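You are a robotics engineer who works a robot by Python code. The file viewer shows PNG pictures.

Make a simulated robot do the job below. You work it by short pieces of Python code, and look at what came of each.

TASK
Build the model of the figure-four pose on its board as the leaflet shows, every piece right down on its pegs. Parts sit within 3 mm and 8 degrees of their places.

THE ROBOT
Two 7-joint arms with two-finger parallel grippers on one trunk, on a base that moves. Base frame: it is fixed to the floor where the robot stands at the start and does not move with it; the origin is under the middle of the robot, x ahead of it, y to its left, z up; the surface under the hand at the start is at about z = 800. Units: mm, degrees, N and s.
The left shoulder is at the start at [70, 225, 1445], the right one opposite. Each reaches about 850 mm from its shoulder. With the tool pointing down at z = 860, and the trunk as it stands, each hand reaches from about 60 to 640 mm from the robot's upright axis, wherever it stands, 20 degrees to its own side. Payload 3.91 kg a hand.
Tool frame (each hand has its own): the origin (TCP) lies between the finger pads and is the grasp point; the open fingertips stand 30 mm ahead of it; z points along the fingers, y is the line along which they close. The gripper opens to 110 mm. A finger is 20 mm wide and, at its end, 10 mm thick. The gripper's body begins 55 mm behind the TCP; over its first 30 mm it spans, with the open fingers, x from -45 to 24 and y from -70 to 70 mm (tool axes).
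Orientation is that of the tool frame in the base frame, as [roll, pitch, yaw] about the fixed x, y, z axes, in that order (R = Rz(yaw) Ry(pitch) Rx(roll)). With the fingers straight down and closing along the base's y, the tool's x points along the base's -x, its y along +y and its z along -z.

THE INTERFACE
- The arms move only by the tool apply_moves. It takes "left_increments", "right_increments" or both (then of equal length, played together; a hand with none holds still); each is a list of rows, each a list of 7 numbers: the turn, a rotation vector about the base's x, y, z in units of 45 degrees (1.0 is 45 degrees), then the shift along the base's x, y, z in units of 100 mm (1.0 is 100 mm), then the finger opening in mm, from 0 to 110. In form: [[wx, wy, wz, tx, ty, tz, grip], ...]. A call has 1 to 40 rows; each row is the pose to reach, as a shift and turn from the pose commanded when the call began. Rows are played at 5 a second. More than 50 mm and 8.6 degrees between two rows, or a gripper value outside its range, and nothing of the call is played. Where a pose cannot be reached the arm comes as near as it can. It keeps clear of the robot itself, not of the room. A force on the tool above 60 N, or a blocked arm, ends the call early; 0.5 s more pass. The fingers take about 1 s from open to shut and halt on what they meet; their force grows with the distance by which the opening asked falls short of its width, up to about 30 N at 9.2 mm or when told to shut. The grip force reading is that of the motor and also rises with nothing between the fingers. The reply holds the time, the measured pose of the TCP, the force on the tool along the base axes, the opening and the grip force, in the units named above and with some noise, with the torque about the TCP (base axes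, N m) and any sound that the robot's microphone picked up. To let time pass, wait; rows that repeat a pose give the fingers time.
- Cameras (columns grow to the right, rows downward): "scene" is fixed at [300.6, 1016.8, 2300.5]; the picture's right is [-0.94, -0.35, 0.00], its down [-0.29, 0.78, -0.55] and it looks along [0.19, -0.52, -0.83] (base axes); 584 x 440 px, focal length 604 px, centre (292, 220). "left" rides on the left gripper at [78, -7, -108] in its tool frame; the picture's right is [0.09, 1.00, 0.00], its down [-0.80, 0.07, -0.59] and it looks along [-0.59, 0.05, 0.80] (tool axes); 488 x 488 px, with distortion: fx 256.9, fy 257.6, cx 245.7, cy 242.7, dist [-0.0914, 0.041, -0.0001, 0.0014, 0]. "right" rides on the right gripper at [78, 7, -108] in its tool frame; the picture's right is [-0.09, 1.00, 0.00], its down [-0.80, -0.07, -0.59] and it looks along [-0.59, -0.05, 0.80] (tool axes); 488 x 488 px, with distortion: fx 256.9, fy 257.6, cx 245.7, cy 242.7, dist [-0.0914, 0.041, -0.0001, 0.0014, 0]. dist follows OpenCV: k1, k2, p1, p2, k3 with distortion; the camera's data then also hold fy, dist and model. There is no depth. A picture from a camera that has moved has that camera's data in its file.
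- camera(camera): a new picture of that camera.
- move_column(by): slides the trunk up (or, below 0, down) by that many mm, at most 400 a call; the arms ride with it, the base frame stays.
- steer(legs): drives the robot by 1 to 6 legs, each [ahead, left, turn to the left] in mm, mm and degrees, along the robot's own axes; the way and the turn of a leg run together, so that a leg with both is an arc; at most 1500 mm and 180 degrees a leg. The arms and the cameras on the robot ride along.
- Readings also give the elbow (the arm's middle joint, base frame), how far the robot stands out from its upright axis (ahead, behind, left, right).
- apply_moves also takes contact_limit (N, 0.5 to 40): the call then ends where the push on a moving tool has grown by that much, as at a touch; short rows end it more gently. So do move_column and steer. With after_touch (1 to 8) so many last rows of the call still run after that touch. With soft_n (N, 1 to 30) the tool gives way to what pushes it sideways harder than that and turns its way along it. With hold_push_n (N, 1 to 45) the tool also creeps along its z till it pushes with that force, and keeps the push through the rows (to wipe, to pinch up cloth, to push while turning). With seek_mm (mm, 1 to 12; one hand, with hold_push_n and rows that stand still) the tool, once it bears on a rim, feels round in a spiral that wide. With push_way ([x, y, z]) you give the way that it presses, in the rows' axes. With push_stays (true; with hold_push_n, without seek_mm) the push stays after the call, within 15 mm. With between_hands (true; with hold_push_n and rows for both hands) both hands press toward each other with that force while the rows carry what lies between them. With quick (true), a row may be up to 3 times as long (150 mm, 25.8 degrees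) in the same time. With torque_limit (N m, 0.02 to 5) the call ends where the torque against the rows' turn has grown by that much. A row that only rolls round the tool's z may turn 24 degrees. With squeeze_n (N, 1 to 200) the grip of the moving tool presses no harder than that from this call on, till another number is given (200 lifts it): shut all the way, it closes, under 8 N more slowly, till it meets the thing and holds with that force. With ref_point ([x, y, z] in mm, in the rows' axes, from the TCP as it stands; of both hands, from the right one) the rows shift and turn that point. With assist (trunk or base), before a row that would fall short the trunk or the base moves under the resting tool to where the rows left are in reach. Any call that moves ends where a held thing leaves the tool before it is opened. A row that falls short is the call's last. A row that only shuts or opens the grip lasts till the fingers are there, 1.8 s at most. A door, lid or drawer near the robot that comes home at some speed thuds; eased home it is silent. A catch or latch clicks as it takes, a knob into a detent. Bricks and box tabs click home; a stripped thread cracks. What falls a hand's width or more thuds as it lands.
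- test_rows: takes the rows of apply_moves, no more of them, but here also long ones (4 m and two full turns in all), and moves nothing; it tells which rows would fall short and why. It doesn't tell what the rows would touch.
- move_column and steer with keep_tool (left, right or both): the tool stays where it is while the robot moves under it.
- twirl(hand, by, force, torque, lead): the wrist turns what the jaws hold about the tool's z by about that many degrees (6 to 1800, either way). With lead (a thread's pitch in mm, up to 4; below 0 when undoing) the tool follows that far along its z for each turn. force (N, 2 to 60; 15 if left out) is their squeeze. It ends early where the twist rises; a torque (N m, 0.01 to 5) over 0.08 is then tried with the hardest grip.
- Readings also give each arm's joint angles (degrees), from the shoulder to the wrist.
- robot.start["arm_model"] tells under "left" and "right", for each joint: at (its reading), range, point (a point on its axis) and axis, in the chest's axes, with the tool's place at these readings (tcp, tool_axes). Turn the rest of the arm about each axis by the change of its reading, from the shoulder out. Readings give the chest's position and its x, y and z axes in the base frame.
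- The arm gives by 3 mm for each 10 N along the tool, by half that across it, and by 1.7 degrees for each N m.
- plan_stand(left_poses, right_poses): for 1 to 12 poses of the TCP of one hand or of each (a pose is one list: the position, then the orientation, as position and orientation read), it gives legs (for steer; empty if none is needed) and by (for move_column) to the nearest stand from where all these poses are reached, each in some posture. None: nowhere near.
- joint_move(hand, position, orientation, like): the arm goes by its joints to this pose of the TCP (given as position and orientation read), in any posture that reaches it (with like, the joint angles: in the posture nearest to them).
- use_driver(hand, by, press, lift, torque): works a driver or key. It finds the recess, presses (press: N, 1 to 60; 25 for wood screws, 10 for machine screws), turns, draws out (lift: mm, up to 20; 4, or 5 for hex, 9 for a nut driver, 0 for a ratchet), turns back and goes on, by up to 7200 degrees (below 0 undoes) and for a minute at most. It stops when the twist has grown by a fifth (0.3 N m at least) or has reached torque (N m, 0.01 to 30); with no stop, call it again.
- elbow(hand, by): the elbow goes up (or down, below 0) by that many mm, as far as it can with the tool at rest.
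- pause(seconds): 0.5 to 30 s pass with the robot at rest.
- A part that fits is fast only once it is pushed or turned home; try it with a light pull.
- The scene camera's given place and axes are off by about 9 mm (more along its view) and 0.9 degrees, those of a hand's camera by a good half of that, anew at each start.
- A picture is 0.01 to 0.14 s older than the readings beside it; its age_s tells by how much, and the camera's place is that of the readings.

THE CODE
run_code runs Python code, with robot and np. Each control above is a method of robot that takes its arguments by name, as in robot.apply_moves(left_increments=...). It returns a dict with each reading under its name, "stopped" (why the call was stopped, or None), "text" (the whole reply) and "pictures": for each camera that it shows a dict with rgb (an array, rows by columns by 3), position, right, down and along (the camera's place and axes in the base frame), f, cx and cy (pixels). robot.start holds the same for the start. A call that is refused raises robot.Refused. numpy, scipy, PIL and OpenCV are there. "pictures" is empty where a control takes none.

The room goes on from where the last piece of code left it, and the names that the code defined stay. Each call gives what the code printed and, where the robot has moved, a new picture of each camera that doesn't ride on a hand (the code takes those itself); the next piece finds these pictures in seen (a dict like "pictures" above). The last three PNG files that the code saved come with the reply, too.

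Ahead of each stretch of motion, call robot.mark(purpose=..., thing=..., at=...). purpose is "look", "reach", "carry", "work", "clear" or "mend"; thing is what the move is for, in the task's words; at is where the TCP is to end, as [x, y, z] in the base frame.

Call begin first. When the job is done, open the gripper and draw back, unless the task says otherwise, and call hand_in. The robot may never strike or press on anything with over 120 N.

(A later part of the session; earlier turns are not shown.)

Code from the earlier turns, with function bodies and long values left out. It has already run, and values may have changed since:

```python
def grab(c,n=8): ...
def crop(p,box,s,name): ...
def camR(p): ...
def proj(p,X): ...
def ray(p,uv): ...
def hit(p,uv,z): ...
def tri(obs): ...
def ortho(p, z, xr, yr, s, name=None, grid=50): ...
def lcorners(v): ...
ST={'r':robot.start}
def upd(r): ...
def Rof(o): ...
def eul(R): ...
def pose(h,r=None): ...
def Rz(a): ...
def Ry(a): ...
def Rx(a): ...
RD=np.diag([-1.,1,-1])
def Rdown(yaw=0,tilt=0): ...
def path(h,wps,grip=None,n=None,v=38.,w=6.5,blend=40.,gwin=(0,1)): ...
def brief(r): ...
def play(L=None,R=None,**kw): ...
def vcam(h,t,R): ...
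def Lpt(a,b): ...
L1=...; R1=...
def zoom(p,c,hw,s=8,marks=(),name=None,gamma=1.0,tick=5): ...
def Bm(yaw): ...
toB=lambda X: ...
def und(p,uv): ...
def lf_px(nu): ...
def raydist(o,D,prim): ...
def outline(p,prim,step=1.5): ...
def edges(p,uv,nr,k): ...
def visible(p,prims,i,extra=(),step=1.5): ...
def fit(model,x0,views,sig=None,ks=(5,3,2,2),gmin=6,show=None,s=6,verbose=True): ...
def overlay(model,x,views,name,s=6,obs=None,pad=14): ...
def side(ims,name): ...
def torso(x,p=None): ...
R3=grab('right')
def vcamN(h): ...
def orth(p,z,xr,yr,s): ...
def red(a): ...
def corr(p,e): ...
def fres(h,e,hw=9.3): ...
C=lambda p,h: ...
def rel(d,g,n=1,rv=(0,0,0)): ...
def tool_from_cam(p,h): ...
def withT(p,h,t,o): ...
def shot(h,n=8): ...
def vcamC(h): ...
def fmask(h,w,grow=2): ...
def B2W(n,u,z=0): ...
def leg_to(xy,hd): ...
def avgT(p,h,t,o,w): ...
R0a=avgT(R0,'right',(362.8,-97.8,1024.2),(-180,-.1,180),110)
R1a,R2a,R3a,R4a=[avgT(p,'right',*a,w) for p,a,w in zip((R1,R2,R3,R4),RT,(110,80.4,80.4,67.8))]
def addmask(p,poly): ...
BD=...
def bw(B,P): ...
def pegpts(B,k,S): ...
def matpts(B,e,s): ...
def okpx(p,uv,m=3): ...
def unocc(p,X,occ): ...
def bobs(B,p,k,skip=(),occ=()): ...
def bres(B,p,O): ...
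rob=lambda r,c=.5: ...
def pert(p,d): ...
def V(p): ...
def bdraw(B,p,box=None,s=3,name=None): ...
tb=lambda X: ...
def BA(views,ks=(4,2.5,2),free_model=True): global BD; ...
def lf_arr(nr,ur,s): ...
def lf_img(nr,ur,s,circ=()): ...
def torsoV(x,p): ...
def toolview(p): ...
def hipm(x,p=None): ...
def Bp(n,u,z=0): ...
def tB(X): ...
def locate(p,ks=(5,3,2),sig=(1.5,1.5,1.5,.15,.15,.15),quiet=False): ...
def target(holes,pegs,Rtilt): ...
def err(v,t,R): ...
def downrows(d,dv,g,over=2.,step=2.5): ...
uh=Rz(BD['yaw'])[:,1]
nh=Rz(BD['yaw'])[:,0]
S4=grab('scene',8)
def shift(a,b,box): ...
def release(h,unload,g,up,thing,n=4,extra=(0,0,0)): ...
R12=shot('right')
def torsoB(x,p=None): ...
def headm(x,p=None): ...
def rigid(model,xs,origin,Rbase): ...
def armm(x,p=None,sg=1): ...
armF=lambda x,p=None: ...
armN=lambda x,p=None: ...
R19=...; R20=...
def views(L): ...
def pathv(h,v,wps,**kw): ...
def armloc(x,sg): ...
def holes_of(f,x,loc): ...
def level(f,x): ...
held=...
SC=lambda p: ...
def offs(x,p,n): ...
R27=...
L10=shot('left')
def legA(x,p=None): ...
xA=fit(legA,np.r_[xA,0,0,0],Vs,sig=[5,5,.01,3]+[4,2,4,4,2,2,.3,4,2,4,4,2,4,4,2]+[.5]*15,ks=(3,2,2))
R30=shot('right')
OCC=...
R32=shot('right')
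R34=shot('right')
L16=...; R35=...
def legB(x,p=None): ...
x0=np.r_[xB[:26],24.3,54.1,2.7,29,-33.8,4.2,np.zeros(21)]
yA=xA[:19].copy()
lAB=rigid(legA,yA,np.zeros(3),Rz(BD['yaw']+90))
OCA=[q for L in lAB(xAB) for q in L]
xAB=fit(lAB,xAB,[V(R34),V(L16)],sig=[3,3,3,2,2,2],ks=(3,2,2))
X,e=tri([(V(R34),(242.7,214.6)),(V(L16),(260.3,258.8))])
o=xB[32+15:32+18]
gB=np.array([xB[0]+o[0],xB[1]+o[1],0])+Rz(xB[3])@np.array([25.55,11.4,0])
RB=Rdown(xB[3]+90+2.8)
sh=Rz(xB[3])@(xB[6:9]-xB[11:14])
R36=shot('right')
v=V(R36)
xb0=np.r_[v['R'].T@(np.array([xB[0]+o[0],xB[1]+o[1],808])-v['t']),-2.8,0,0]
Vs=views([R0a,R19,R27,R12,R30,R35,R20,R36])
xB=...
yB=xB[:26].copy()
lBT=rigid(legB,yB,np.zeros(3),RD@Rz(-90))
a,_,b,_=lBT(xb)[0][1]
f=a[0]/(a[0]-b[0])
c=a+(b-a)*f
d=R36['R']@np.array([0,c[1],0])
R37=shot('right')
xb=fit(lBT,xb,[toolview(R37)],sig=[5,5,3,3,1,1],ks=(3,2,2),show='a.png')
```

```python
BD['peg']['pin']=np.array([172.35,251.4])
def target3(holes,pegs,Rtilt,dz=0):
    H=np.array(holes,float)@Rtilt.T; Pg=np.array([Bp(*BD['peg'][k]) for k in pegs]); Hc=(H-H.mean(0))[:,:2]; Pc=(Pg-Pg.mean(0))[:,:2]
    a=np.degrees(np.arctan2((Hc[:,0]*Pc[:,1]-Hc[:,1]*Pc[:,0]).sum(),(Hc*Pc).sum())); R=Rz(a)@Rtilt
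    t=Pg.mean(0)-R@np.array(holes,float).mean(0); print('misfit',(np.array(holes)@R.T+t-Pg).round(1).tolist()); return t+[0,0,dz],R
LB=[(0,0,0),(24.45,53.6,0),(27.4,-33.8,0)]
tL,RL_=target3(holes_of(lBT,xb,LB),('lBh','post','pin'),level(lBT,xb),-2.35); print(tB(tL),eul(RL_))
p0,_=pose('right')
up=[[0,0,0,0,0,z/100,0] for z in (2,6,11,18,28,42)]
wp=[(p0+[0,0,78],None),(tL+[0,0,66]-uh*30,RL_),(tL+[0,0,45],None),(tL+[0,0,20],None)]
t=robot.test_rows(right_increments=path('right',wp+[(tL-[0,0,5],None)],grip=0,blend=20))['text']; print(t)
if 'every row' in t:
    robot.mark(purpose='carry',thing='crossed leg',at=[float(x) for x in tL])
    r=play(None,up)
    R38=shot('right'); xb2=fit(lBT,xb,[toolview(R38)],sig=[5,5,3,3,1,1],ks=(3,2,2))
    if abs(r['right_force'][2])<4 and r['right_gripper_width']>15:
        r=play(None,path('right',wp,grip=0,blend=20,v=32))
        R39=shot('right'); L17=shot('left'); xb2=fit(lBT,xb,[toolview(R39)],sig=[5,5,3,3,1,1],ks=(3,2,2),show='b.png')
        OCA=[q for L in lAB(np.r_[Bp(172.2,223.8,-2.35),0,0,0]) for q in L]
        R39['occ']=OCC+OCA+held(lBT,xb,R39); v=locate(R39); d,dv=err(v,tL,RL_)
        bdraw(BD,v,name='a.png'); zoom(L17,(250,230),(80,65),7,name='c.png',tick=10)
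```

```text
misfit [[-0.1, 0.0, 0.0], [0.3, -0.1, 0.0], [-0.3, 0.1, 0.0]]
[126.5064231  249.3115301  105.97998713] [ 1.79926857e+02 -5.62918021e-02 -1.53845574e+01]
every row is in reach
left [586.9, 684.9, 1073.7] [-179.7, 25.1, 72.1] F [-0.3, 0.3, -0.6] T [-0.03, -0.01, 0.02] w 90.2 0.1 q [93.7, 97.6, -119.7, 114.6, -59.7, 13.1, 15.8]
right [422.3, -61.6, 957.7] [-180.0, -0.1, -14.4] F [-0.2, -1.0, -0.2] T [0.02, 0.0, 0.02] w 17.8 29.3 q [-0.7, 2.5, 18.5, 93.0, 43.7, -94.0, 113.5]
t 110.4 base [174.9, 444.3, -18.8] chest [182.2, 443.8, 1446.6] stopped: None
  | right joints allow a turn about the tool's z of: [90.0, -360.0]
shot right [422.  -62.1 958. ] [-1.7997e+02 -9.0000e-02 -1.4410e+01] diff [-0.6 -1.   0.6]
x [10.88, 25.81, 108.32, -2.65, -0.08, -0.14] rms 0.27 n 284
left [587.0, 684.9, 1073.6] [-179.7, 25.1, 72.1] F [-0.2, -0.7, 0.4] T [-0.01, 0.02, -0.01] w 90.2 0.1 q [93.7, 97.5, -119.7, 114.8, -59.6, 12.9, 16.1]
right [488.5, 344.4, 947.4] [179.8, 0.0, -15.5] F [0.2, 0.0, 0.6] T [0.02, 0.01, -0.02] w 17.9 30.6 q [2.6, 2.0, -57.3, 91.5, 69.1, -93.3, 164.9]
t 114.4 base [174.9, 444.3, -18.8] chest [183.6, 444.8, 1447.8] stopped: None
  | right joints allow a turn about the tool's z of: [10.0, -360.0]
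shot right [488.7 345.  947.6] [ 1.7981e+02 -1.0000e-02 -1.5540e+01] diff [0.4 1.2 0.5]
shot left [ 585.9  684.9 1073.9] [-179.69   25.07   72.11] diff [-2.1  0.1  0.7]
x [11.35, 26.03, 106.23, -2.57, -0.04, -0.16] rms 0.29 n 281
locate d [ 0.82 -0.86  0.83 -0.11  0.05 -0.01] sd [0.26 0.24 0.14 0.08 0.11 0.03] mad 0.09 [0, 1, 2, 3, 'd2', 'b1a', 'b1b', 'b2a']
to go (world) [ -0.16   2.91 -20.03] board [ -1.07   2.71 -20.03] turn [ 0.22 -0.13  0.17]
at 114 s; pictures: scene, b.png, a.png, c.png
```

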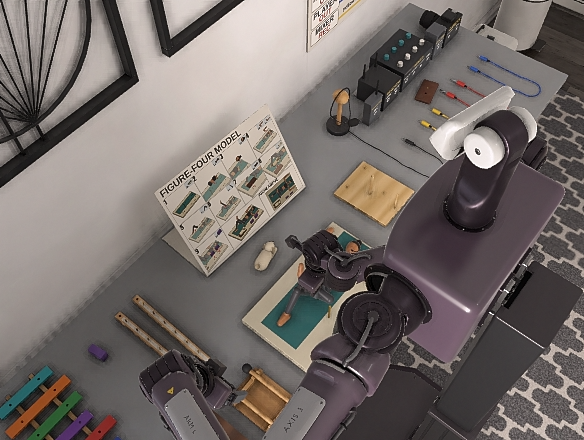

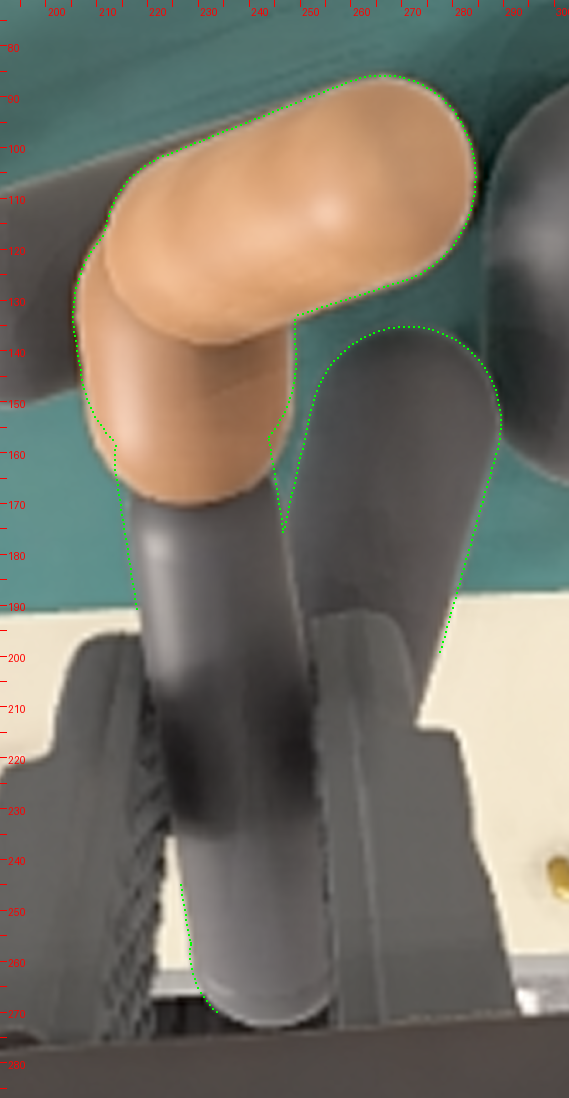

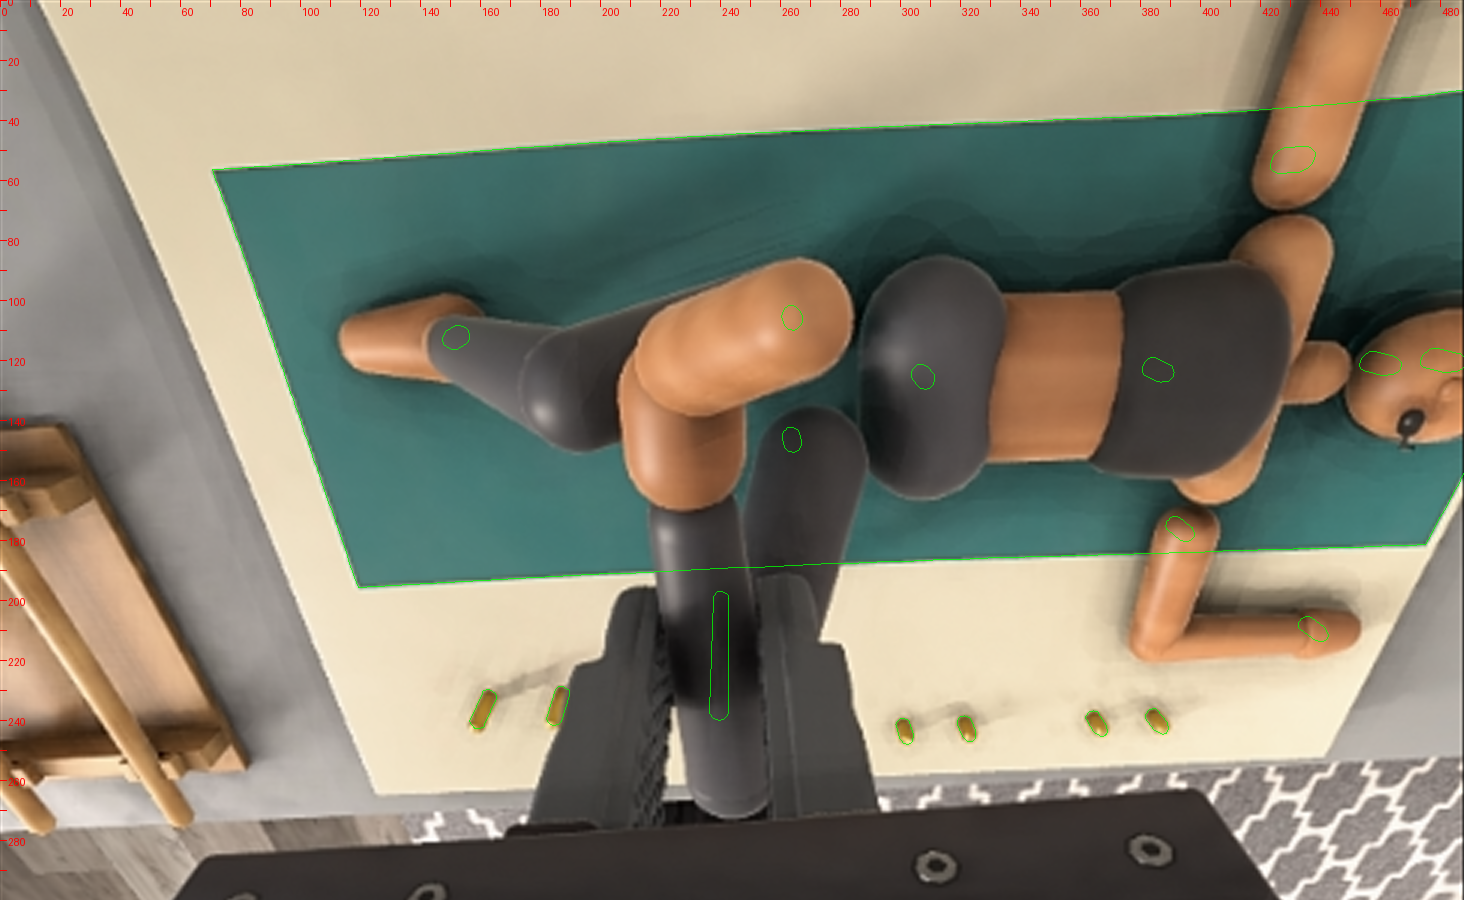

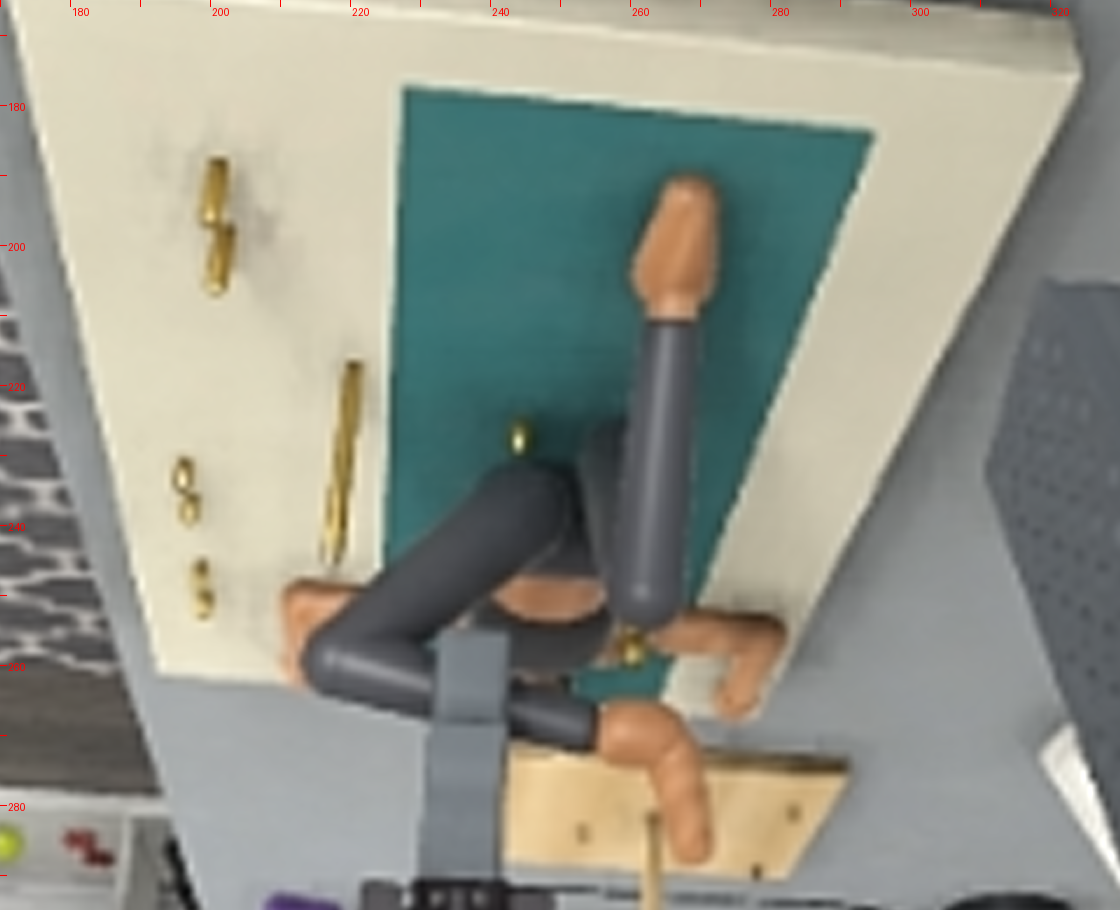

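```python
r=play(None,downrows(d-nh*.25,(0,0,dv[2]),0,over=2.5,step=2.0),contact_limit=5)
R40=shot('right'); xb2=fit(lBT,xb,[toolview(R40)],sig=[5,5,3,3,1,1],ks=(3,2,2))
R40['occ']=OCC+OCA+held(lBT,xb,R40); v=locate(R40); d,dv=err(v,tL,RL_)
bdraw(BD,v,name='a.png'); L18=shot('left'); zoom(L18,(250,230),(80,65),7,name='c.png',tick=10)
```

```text
left [587.2, 685.0, 1073.5] [-179.7, 25.1, 72.1] F [0.5, -1.1, 0.1] T [0.06, 0.0, 0.01] w 90.2 0.2 q [93.7, 97.6, -119.6, 114.9, -59.7, 12.9, 16.1]
right [490.2, 349.3, 928.6] [179.7, 0.0, -15.6] F [-0.6, -0.7, -0.4] T [-0.03, -0.02, 0.01] w 17.9 30.1 q [-1.1, -3.1, -52.1, 87.1, 70.1, -86.8, 158.8]
t 117.5 base [174.9, 444.3, -18.8] chest [183.9, 445.0, 1447.3] stopped: stopped in row 12 (right hand): the force on the tool changed by as much as was asked; the commanded pose now lies on the row's line, as far along as the tool got
  | right joints allow a turn about the tool's z of: [20.0, -360.0]
  | stopped in row 12 (right hand): the force on the tool changed by as much as was asked; the commanded pose now lies on the row's line, as far along as the tool got
shot right [489.5 349.6 929. ] [ 1.7972e+02  3.0000e-02 -1.5600e+01] diff [-1.3  0.6  0.9]
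x [11.89, 26.38, 106.72, -2.81, 0.12, -0.52] rms 0.33 n 276
locate d [ 0.43 -1.42 -0.41 -0.13  0.07  0.02] sd [0.22 0.21 0.13 0.08 0.1  0.03] mad 0.1 [0, 1, 3, 'd2', 'b1a', 'b1b', 'b2a', 'b2b']
to go (world) [-0.63 -1.12 -0.2 ] board [-0.24 -1.26 -0.2 ] turn [ 0.31 -0.22  0.2 ]
shot left [ 586.2  685.  1073.8] [-179.69   25.08   72.11] diff [-2.1  0.1  0.6]
at 118 s; pictures: scene, a.png, c.png
```

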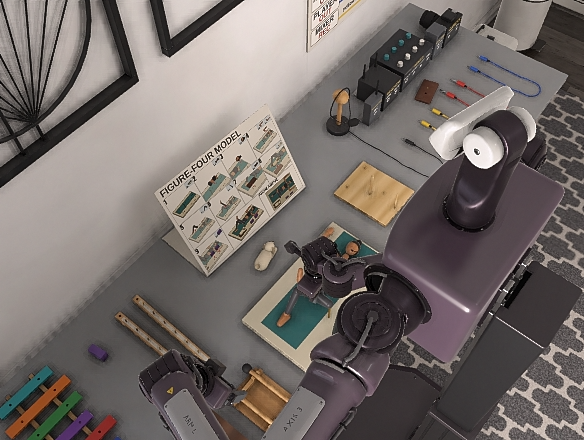

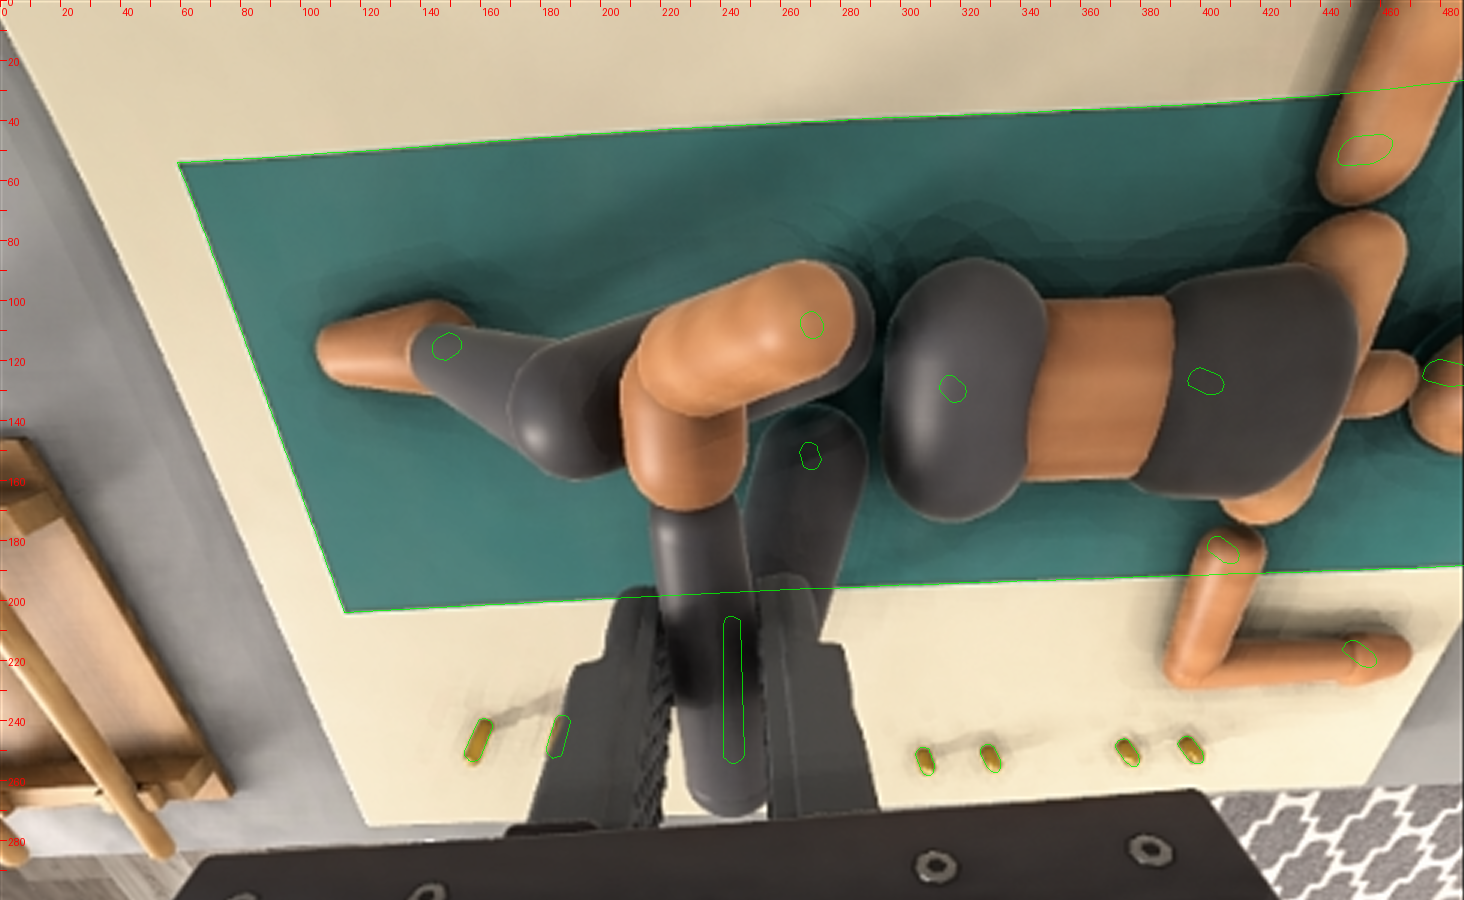

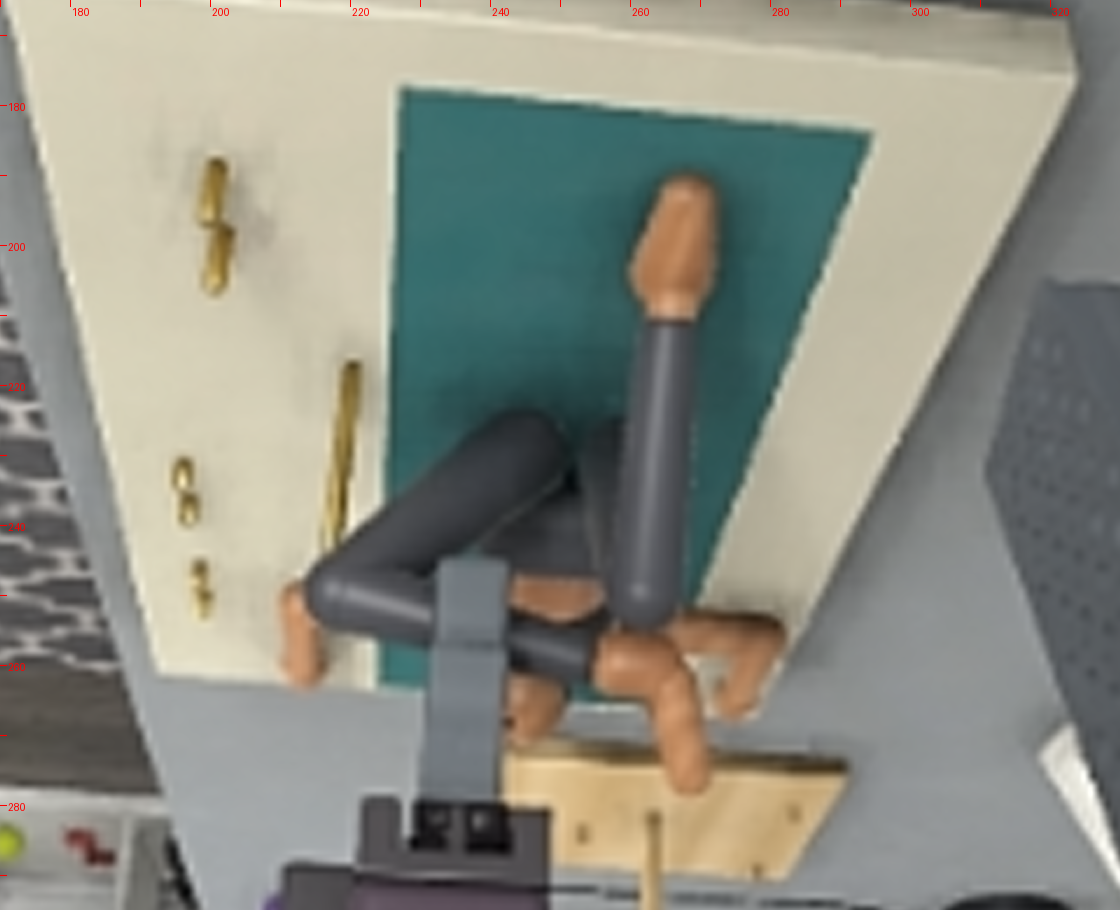

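```python
robot.mark(purpose='work',thing='crossed leg: press down on its pegs',at=[float(x) for x in tL])
dd=np.array([0,0,-3.8])-uh*.6; r=play(None,rel(dd,0,2)+rel(dd,0,1)*2,contact_limit=14)
R41=shot('right'); R41['occ']=R40['occ']; v=locate(R41); d,dv=err(v,tL,RL_)
side([ortho(V(p),811,(340,470),(-660,-520),4.5,grid=20) for p in (R1a,R3a)],'a.png')
def pz(p,k,hw=20,s=9):
    v=V(p); c=proj(v,Bp(*BD['peg'][k],7)); return zoom(p,c,hw,s,gamma=.8,tick=0)
side([pz(R32,'d1'),pz(R32,'d2'),pz(L10,'b1a'),pz(L10,'b1b')],'b.png')
side([zoom(R1,(431,31),(22,32),14,gamma=.6),zoom(R3,(468,36),(19,38),12,gamma=.6),zoom(L1,(227,96),(22,18),12,gamma=.6).rotate(180)],'c.png')
```

```text
left [584.9, 686.2, 1073.3] [-179.7, 25.1, 72.1] F [0.2, -0.2, -0.6] T [-0.03, 0.0, 0.02] w 90.2 0.1 q [93.7, 97.4, -119.7, 114.7, -59.6, 13.0, 16.1]
right [490.0, 349.4, 928.5] [179.8, 0.1, -15.6] F [-3.1, -0.5, 11.6] T [-0.05, 0.16, 0.0] w 17.9 30.5 q [-1.1, -3.4, -51.7, 86.7, 69.8, -86.7, 158.7]
t 118.5 base [174.9, 444.3, -18.8] chest [181.5, 445.9, 1448.6] stopped: None
  | right joints allow a turn about the tool's z of: [20.0, -360.0]
shot right [489.4 349.7 928.9] [ 1.7978e+02  1.2000e-01 -1.5590e+01] diff [-1.2  0.5  0.8]
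locate d [ 0.37 -1.45 -0.34 -0.14  0.05  0.02] sd [0.21 0.21 0.13 0.08 0.1  0.03] mad 0.1 [0, 1, 3, 'd2', 'b1a', 'b1b', 'b2a', 'b2b']
to go (world) [-0.41 -1.17 -0.11] board [-0.02 -1.25 -0.11] turn [ 0.24 -0.25  0.19]
at 119 s; pictures: scene, a.png, b.png, c.png
```

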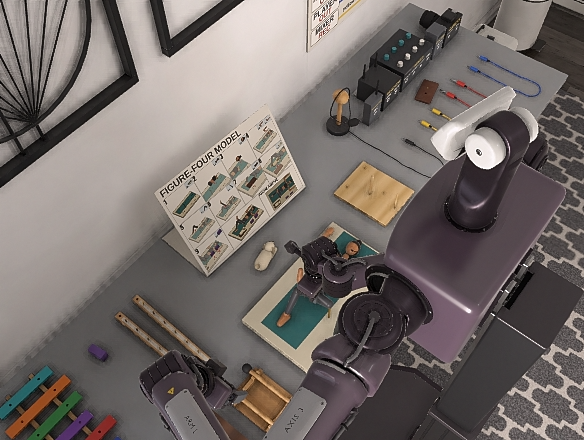

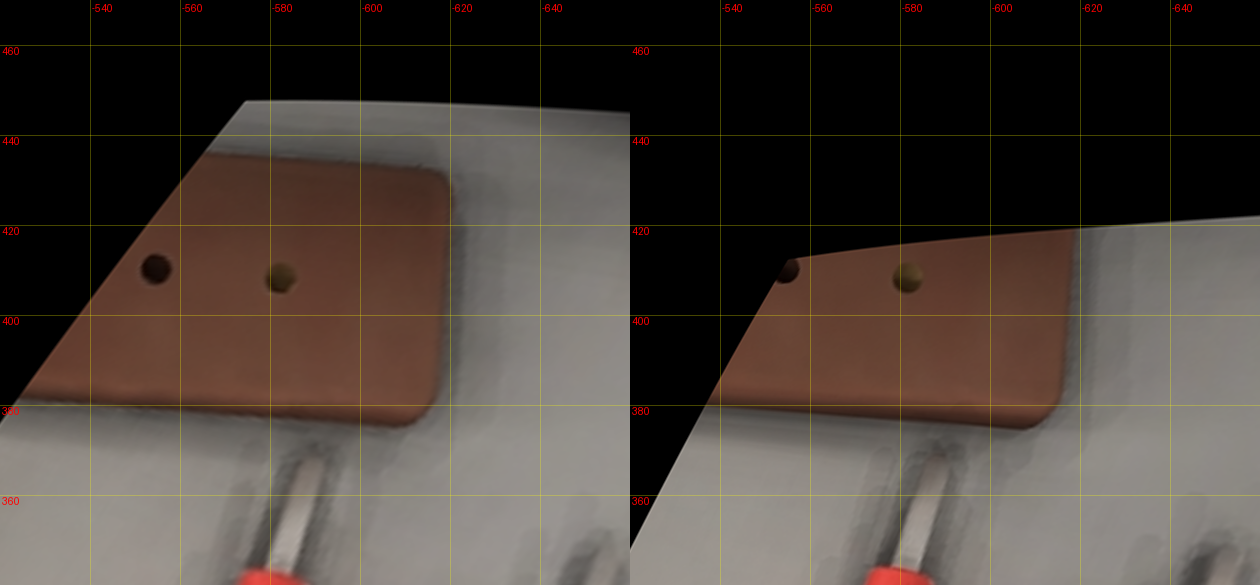

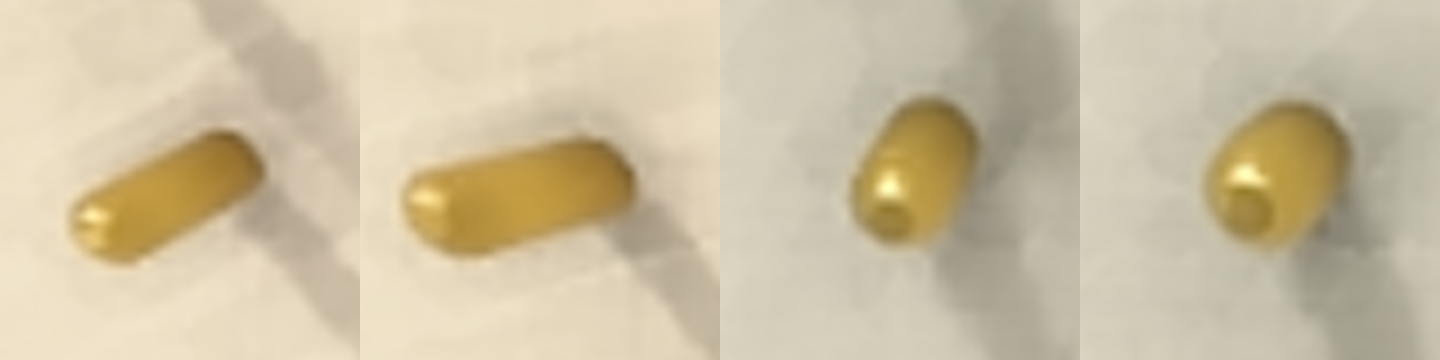

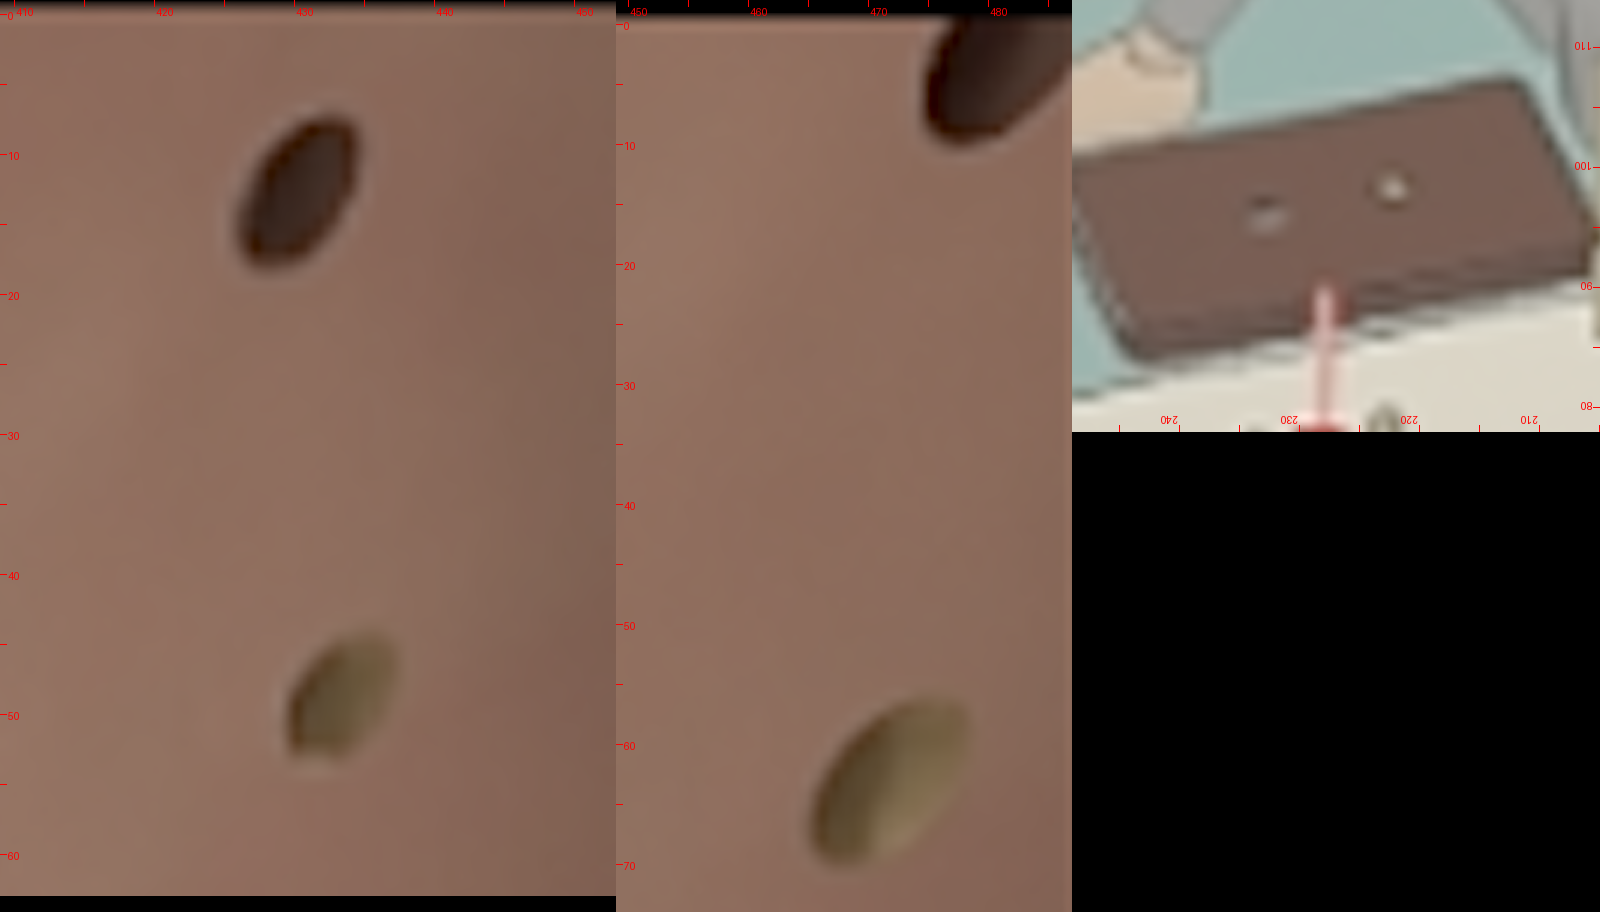

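```python
s4=SC(S4)
for nm,uv in (('small rx front corners',[(362.3,121.3),(369.5,125),(380.3,113)]),('big rx',[(383.5,110.5),(401,89)]),('mixer',[(402,90.5),(431,57)])):
    print(nm,tB(hit(s4,uv,800)).round().tolist())
zoom(S4,(400,90),(70,55),8,name='a.png',gamma=.6)
bedc=np.array([409.2,-568.4,0]); print('bed',tB(bedc))
# emulate: base at u=-270 (now about 250), trunk 130 lower
bx=tB(np.r_[ST['r']['robot x, y, heading'][:2],0]); print('base',bx)
def emu(U,Z,N=None): return -uh*(U-bx[1])-(0 if N is None else nh*(N-bx[0]))+np.array([0,0,Z])
sh=emu(-270,130); p0,_=pose('right'); Rb=Rdown(-94.3)
wp=[(p0+[0,0,70],None),(bedc+[0,0,880]+sh,Rb),(bedc+[0,0,832]+sh,None),(bedc+[0,0,890]+sh,None)]
print(robot.test_rows(right_increments=path('right',wp,n=30))['text'])
for U in (230,270,310):
    s2=emu(U,130)
    w2=[(Bp(15,U-100,75)+s2,Rdown(-108.2)),(Bp(15,324,75)+s2,None),(Bp(48,324,60)+s2,None),(Bp(48,324,32)+s2,None)]
    print(U,robot.test_rows(right_increments=path('right',wp+w2,n=40))['text'][:250])
```

```text
small rx front corners [[432.0, -397.0, -22.0], [404.0, -399.0, -22.0], [407.0, -467.0, -22.0]]
big rx [[405.0, -483.0, -22.0], [415.0, -606.0, -22.0]]
mixer [[409.0, -602.0, -22.0], [421.0, -811.0, -22.0]]
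bed [ 336.63828278 -645.2740992  -822.44076142]
base [-202.59055359  243.37096044 -822.44076142]
every row is in reach
230 every row is in reach
270 every row is in reach
310 every row is in reach
at 119 s; pictures: scene, a.png
```

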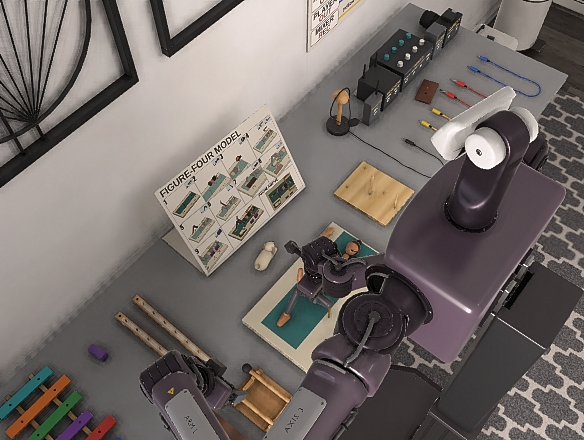

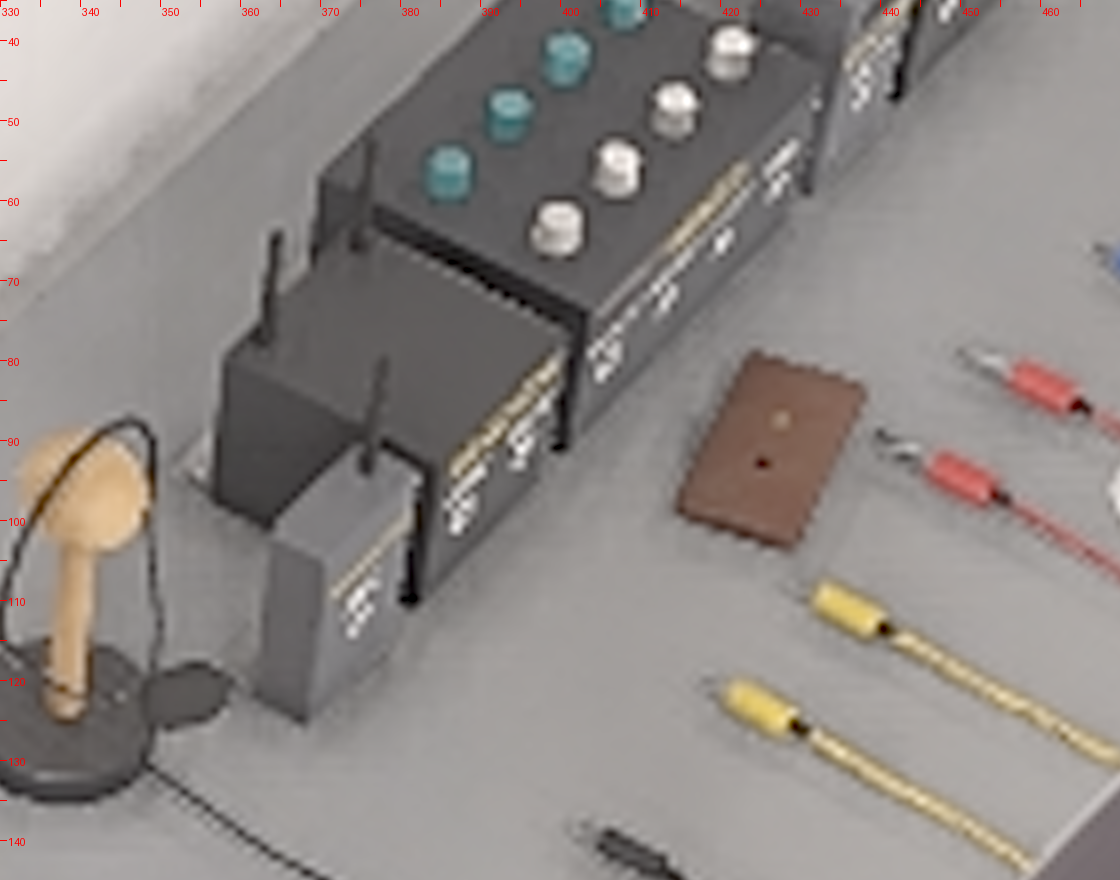

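```python
r=release('right',3.4,42,70,'crossed leg')
R42=shot('right'); L19=shot('left'); zoom(R42,(244,150),(244,150),3,name='c.png',tick=10)
sh=emu(-270,130,-200); hov=bedc+[0,0,900]-nh*5+uh*10
Rr=path('right',[(hov+sh,Rb)],grip=76)
pl,_=pose('left'); Lr=path('left',[(pl+[0,0,75]-uh*60,Rdown(-100))],grip=70,n=len(Rr))
t=robot.test_rows(left_increments=Lr,right_increments=Rr)['text']; print(t)
if 'every row' in t:
    robot.mark(purpose='reach',thing='brown cushion',at=[float(bedc[0]),float(bedc[1]),832.])
    r=play(Lr,Rr); R43=shot('right'); L20=shot('left')
    lg=leg_to(Bp(-200,-270),BD['yaw']); print(lg)
    r=upd(robot.steer(legs=[lg])); brief(r)
    R44=shot('right'); L21=shot('left'); zoom(R44,(244,150),(244,150),3,name='a.png',tick=10); zoom(L21,(244,150),(244,150),3,name='b.png',tick=10)
```

```text
left [586.6, 686.1, 1073.7] [-179.7, 25.1, 72.1] F [-0.2, 0.2, 0.8] T [-0.03, 0.01, 0.01] w 90.2 0.1 q [93.8, 97.7, -119.5, 114.9, -59.8, 13.0, 16.0]
right [488.3, 348.0, 998.5] [179.7, 0.0, -15.6] F [-0.2, 0.1, -0.2] T [0.01, 0.01, 0.02] w 41.9 0.1 q [16.6, 9.9, -72.4, 98.7, 76.6, -109.1, 172.6]
t 120.5 base [174.9, 444.3, -18.8] chest [183.9, 445.4, 1447.0] stopped: None
  | right joints allow a turn about the tool's z of: [0.0, -190.0]
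shot right [488.1 347.8 998.4] [ 1.7971e+02  1.0000e-02 -1.5630e+01] diff [-0.4 -0.4 -0.3]
shot left [ 586.   685.7 1073.9] [-179.69   25.09   72.1 ] diff [-1.3 -0.9  0.3]
every row is in reach
left [567.1, 628.8, 1148.6] [179.9, -0.2, 79.9] F [-0.1, 0.4, 0.5] T [-0.03, 0.0, 0.01] w 69.6 0.0 q [99.3, 82.7, -107.8, 136.6, -83.3, -5.8, 62.2]
right [568.7, -67.5, 1029.2] [-179.8, -0.2, 85.7] F [-0.3, -0.3, 1.2] T [0.0, 0.01, 0.04] w 79.1 0.0 q [20.1, 8.2, 7.8, 79.1, 26.2, -101.4, 39.5]
t 125.0 base [174.9, 444.3, -18.8] chest [183.8, 442.2, 1448.0] stopped: None
  | left joints allow a turn about the tool's z of: [230.0, -110.0]
  | right joints allow a turn about the tool's z of: [170.0, -30.0]
shot right [ 568.3  -68.4 1029.1] [-179.82   -0.18   85.76] diff [-0.8 -1.8 -0.3]
shot left [ 566.5  628.2 1149.1] [179.92  -0.21  79.94] diff [-1.3 -1.3  0.9]
[5.177793019904107, -513.3535583048758, 0.5775128241509933]
left [406.2, 140.0, 1147.9] [179.9, -0.2, 80.6] F [-0.6, 0.5, 0.0] T [-0.01, -0.02, 0.02] w 69.6 0.0 q [99.3, 82.7, -107.8, 136.6, -83.3, -5.8, 62.2]
right [414.1, -556.9, 1029.1] [-179.9, -0.2, 86.7] F [-0.8, -0.1, -0.3] T [-0.01, -0.01, 0.01] w 75.9 0.1 q [20.0, 8.1, 7.8, 79.2, 26.2, -101.5, 39.5]
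t 128.4 base [20.2, -50.9, -17.9] chest [24.0, -50.1, 1447.0] stopped: None
shot right [ 414.5 -557.1 1029.6] [-1.7978e+02 -1.0000e-01  8.6690e+01] diff [ 0.9 -0.4  1. ]
shot left [ 405.3  139.6 1148.4] [179.91  -0.2   80.67] diff [-1.7 -0.8  1. ]
at 128 s; pictures: scene, c.png, a.png, b.png
```

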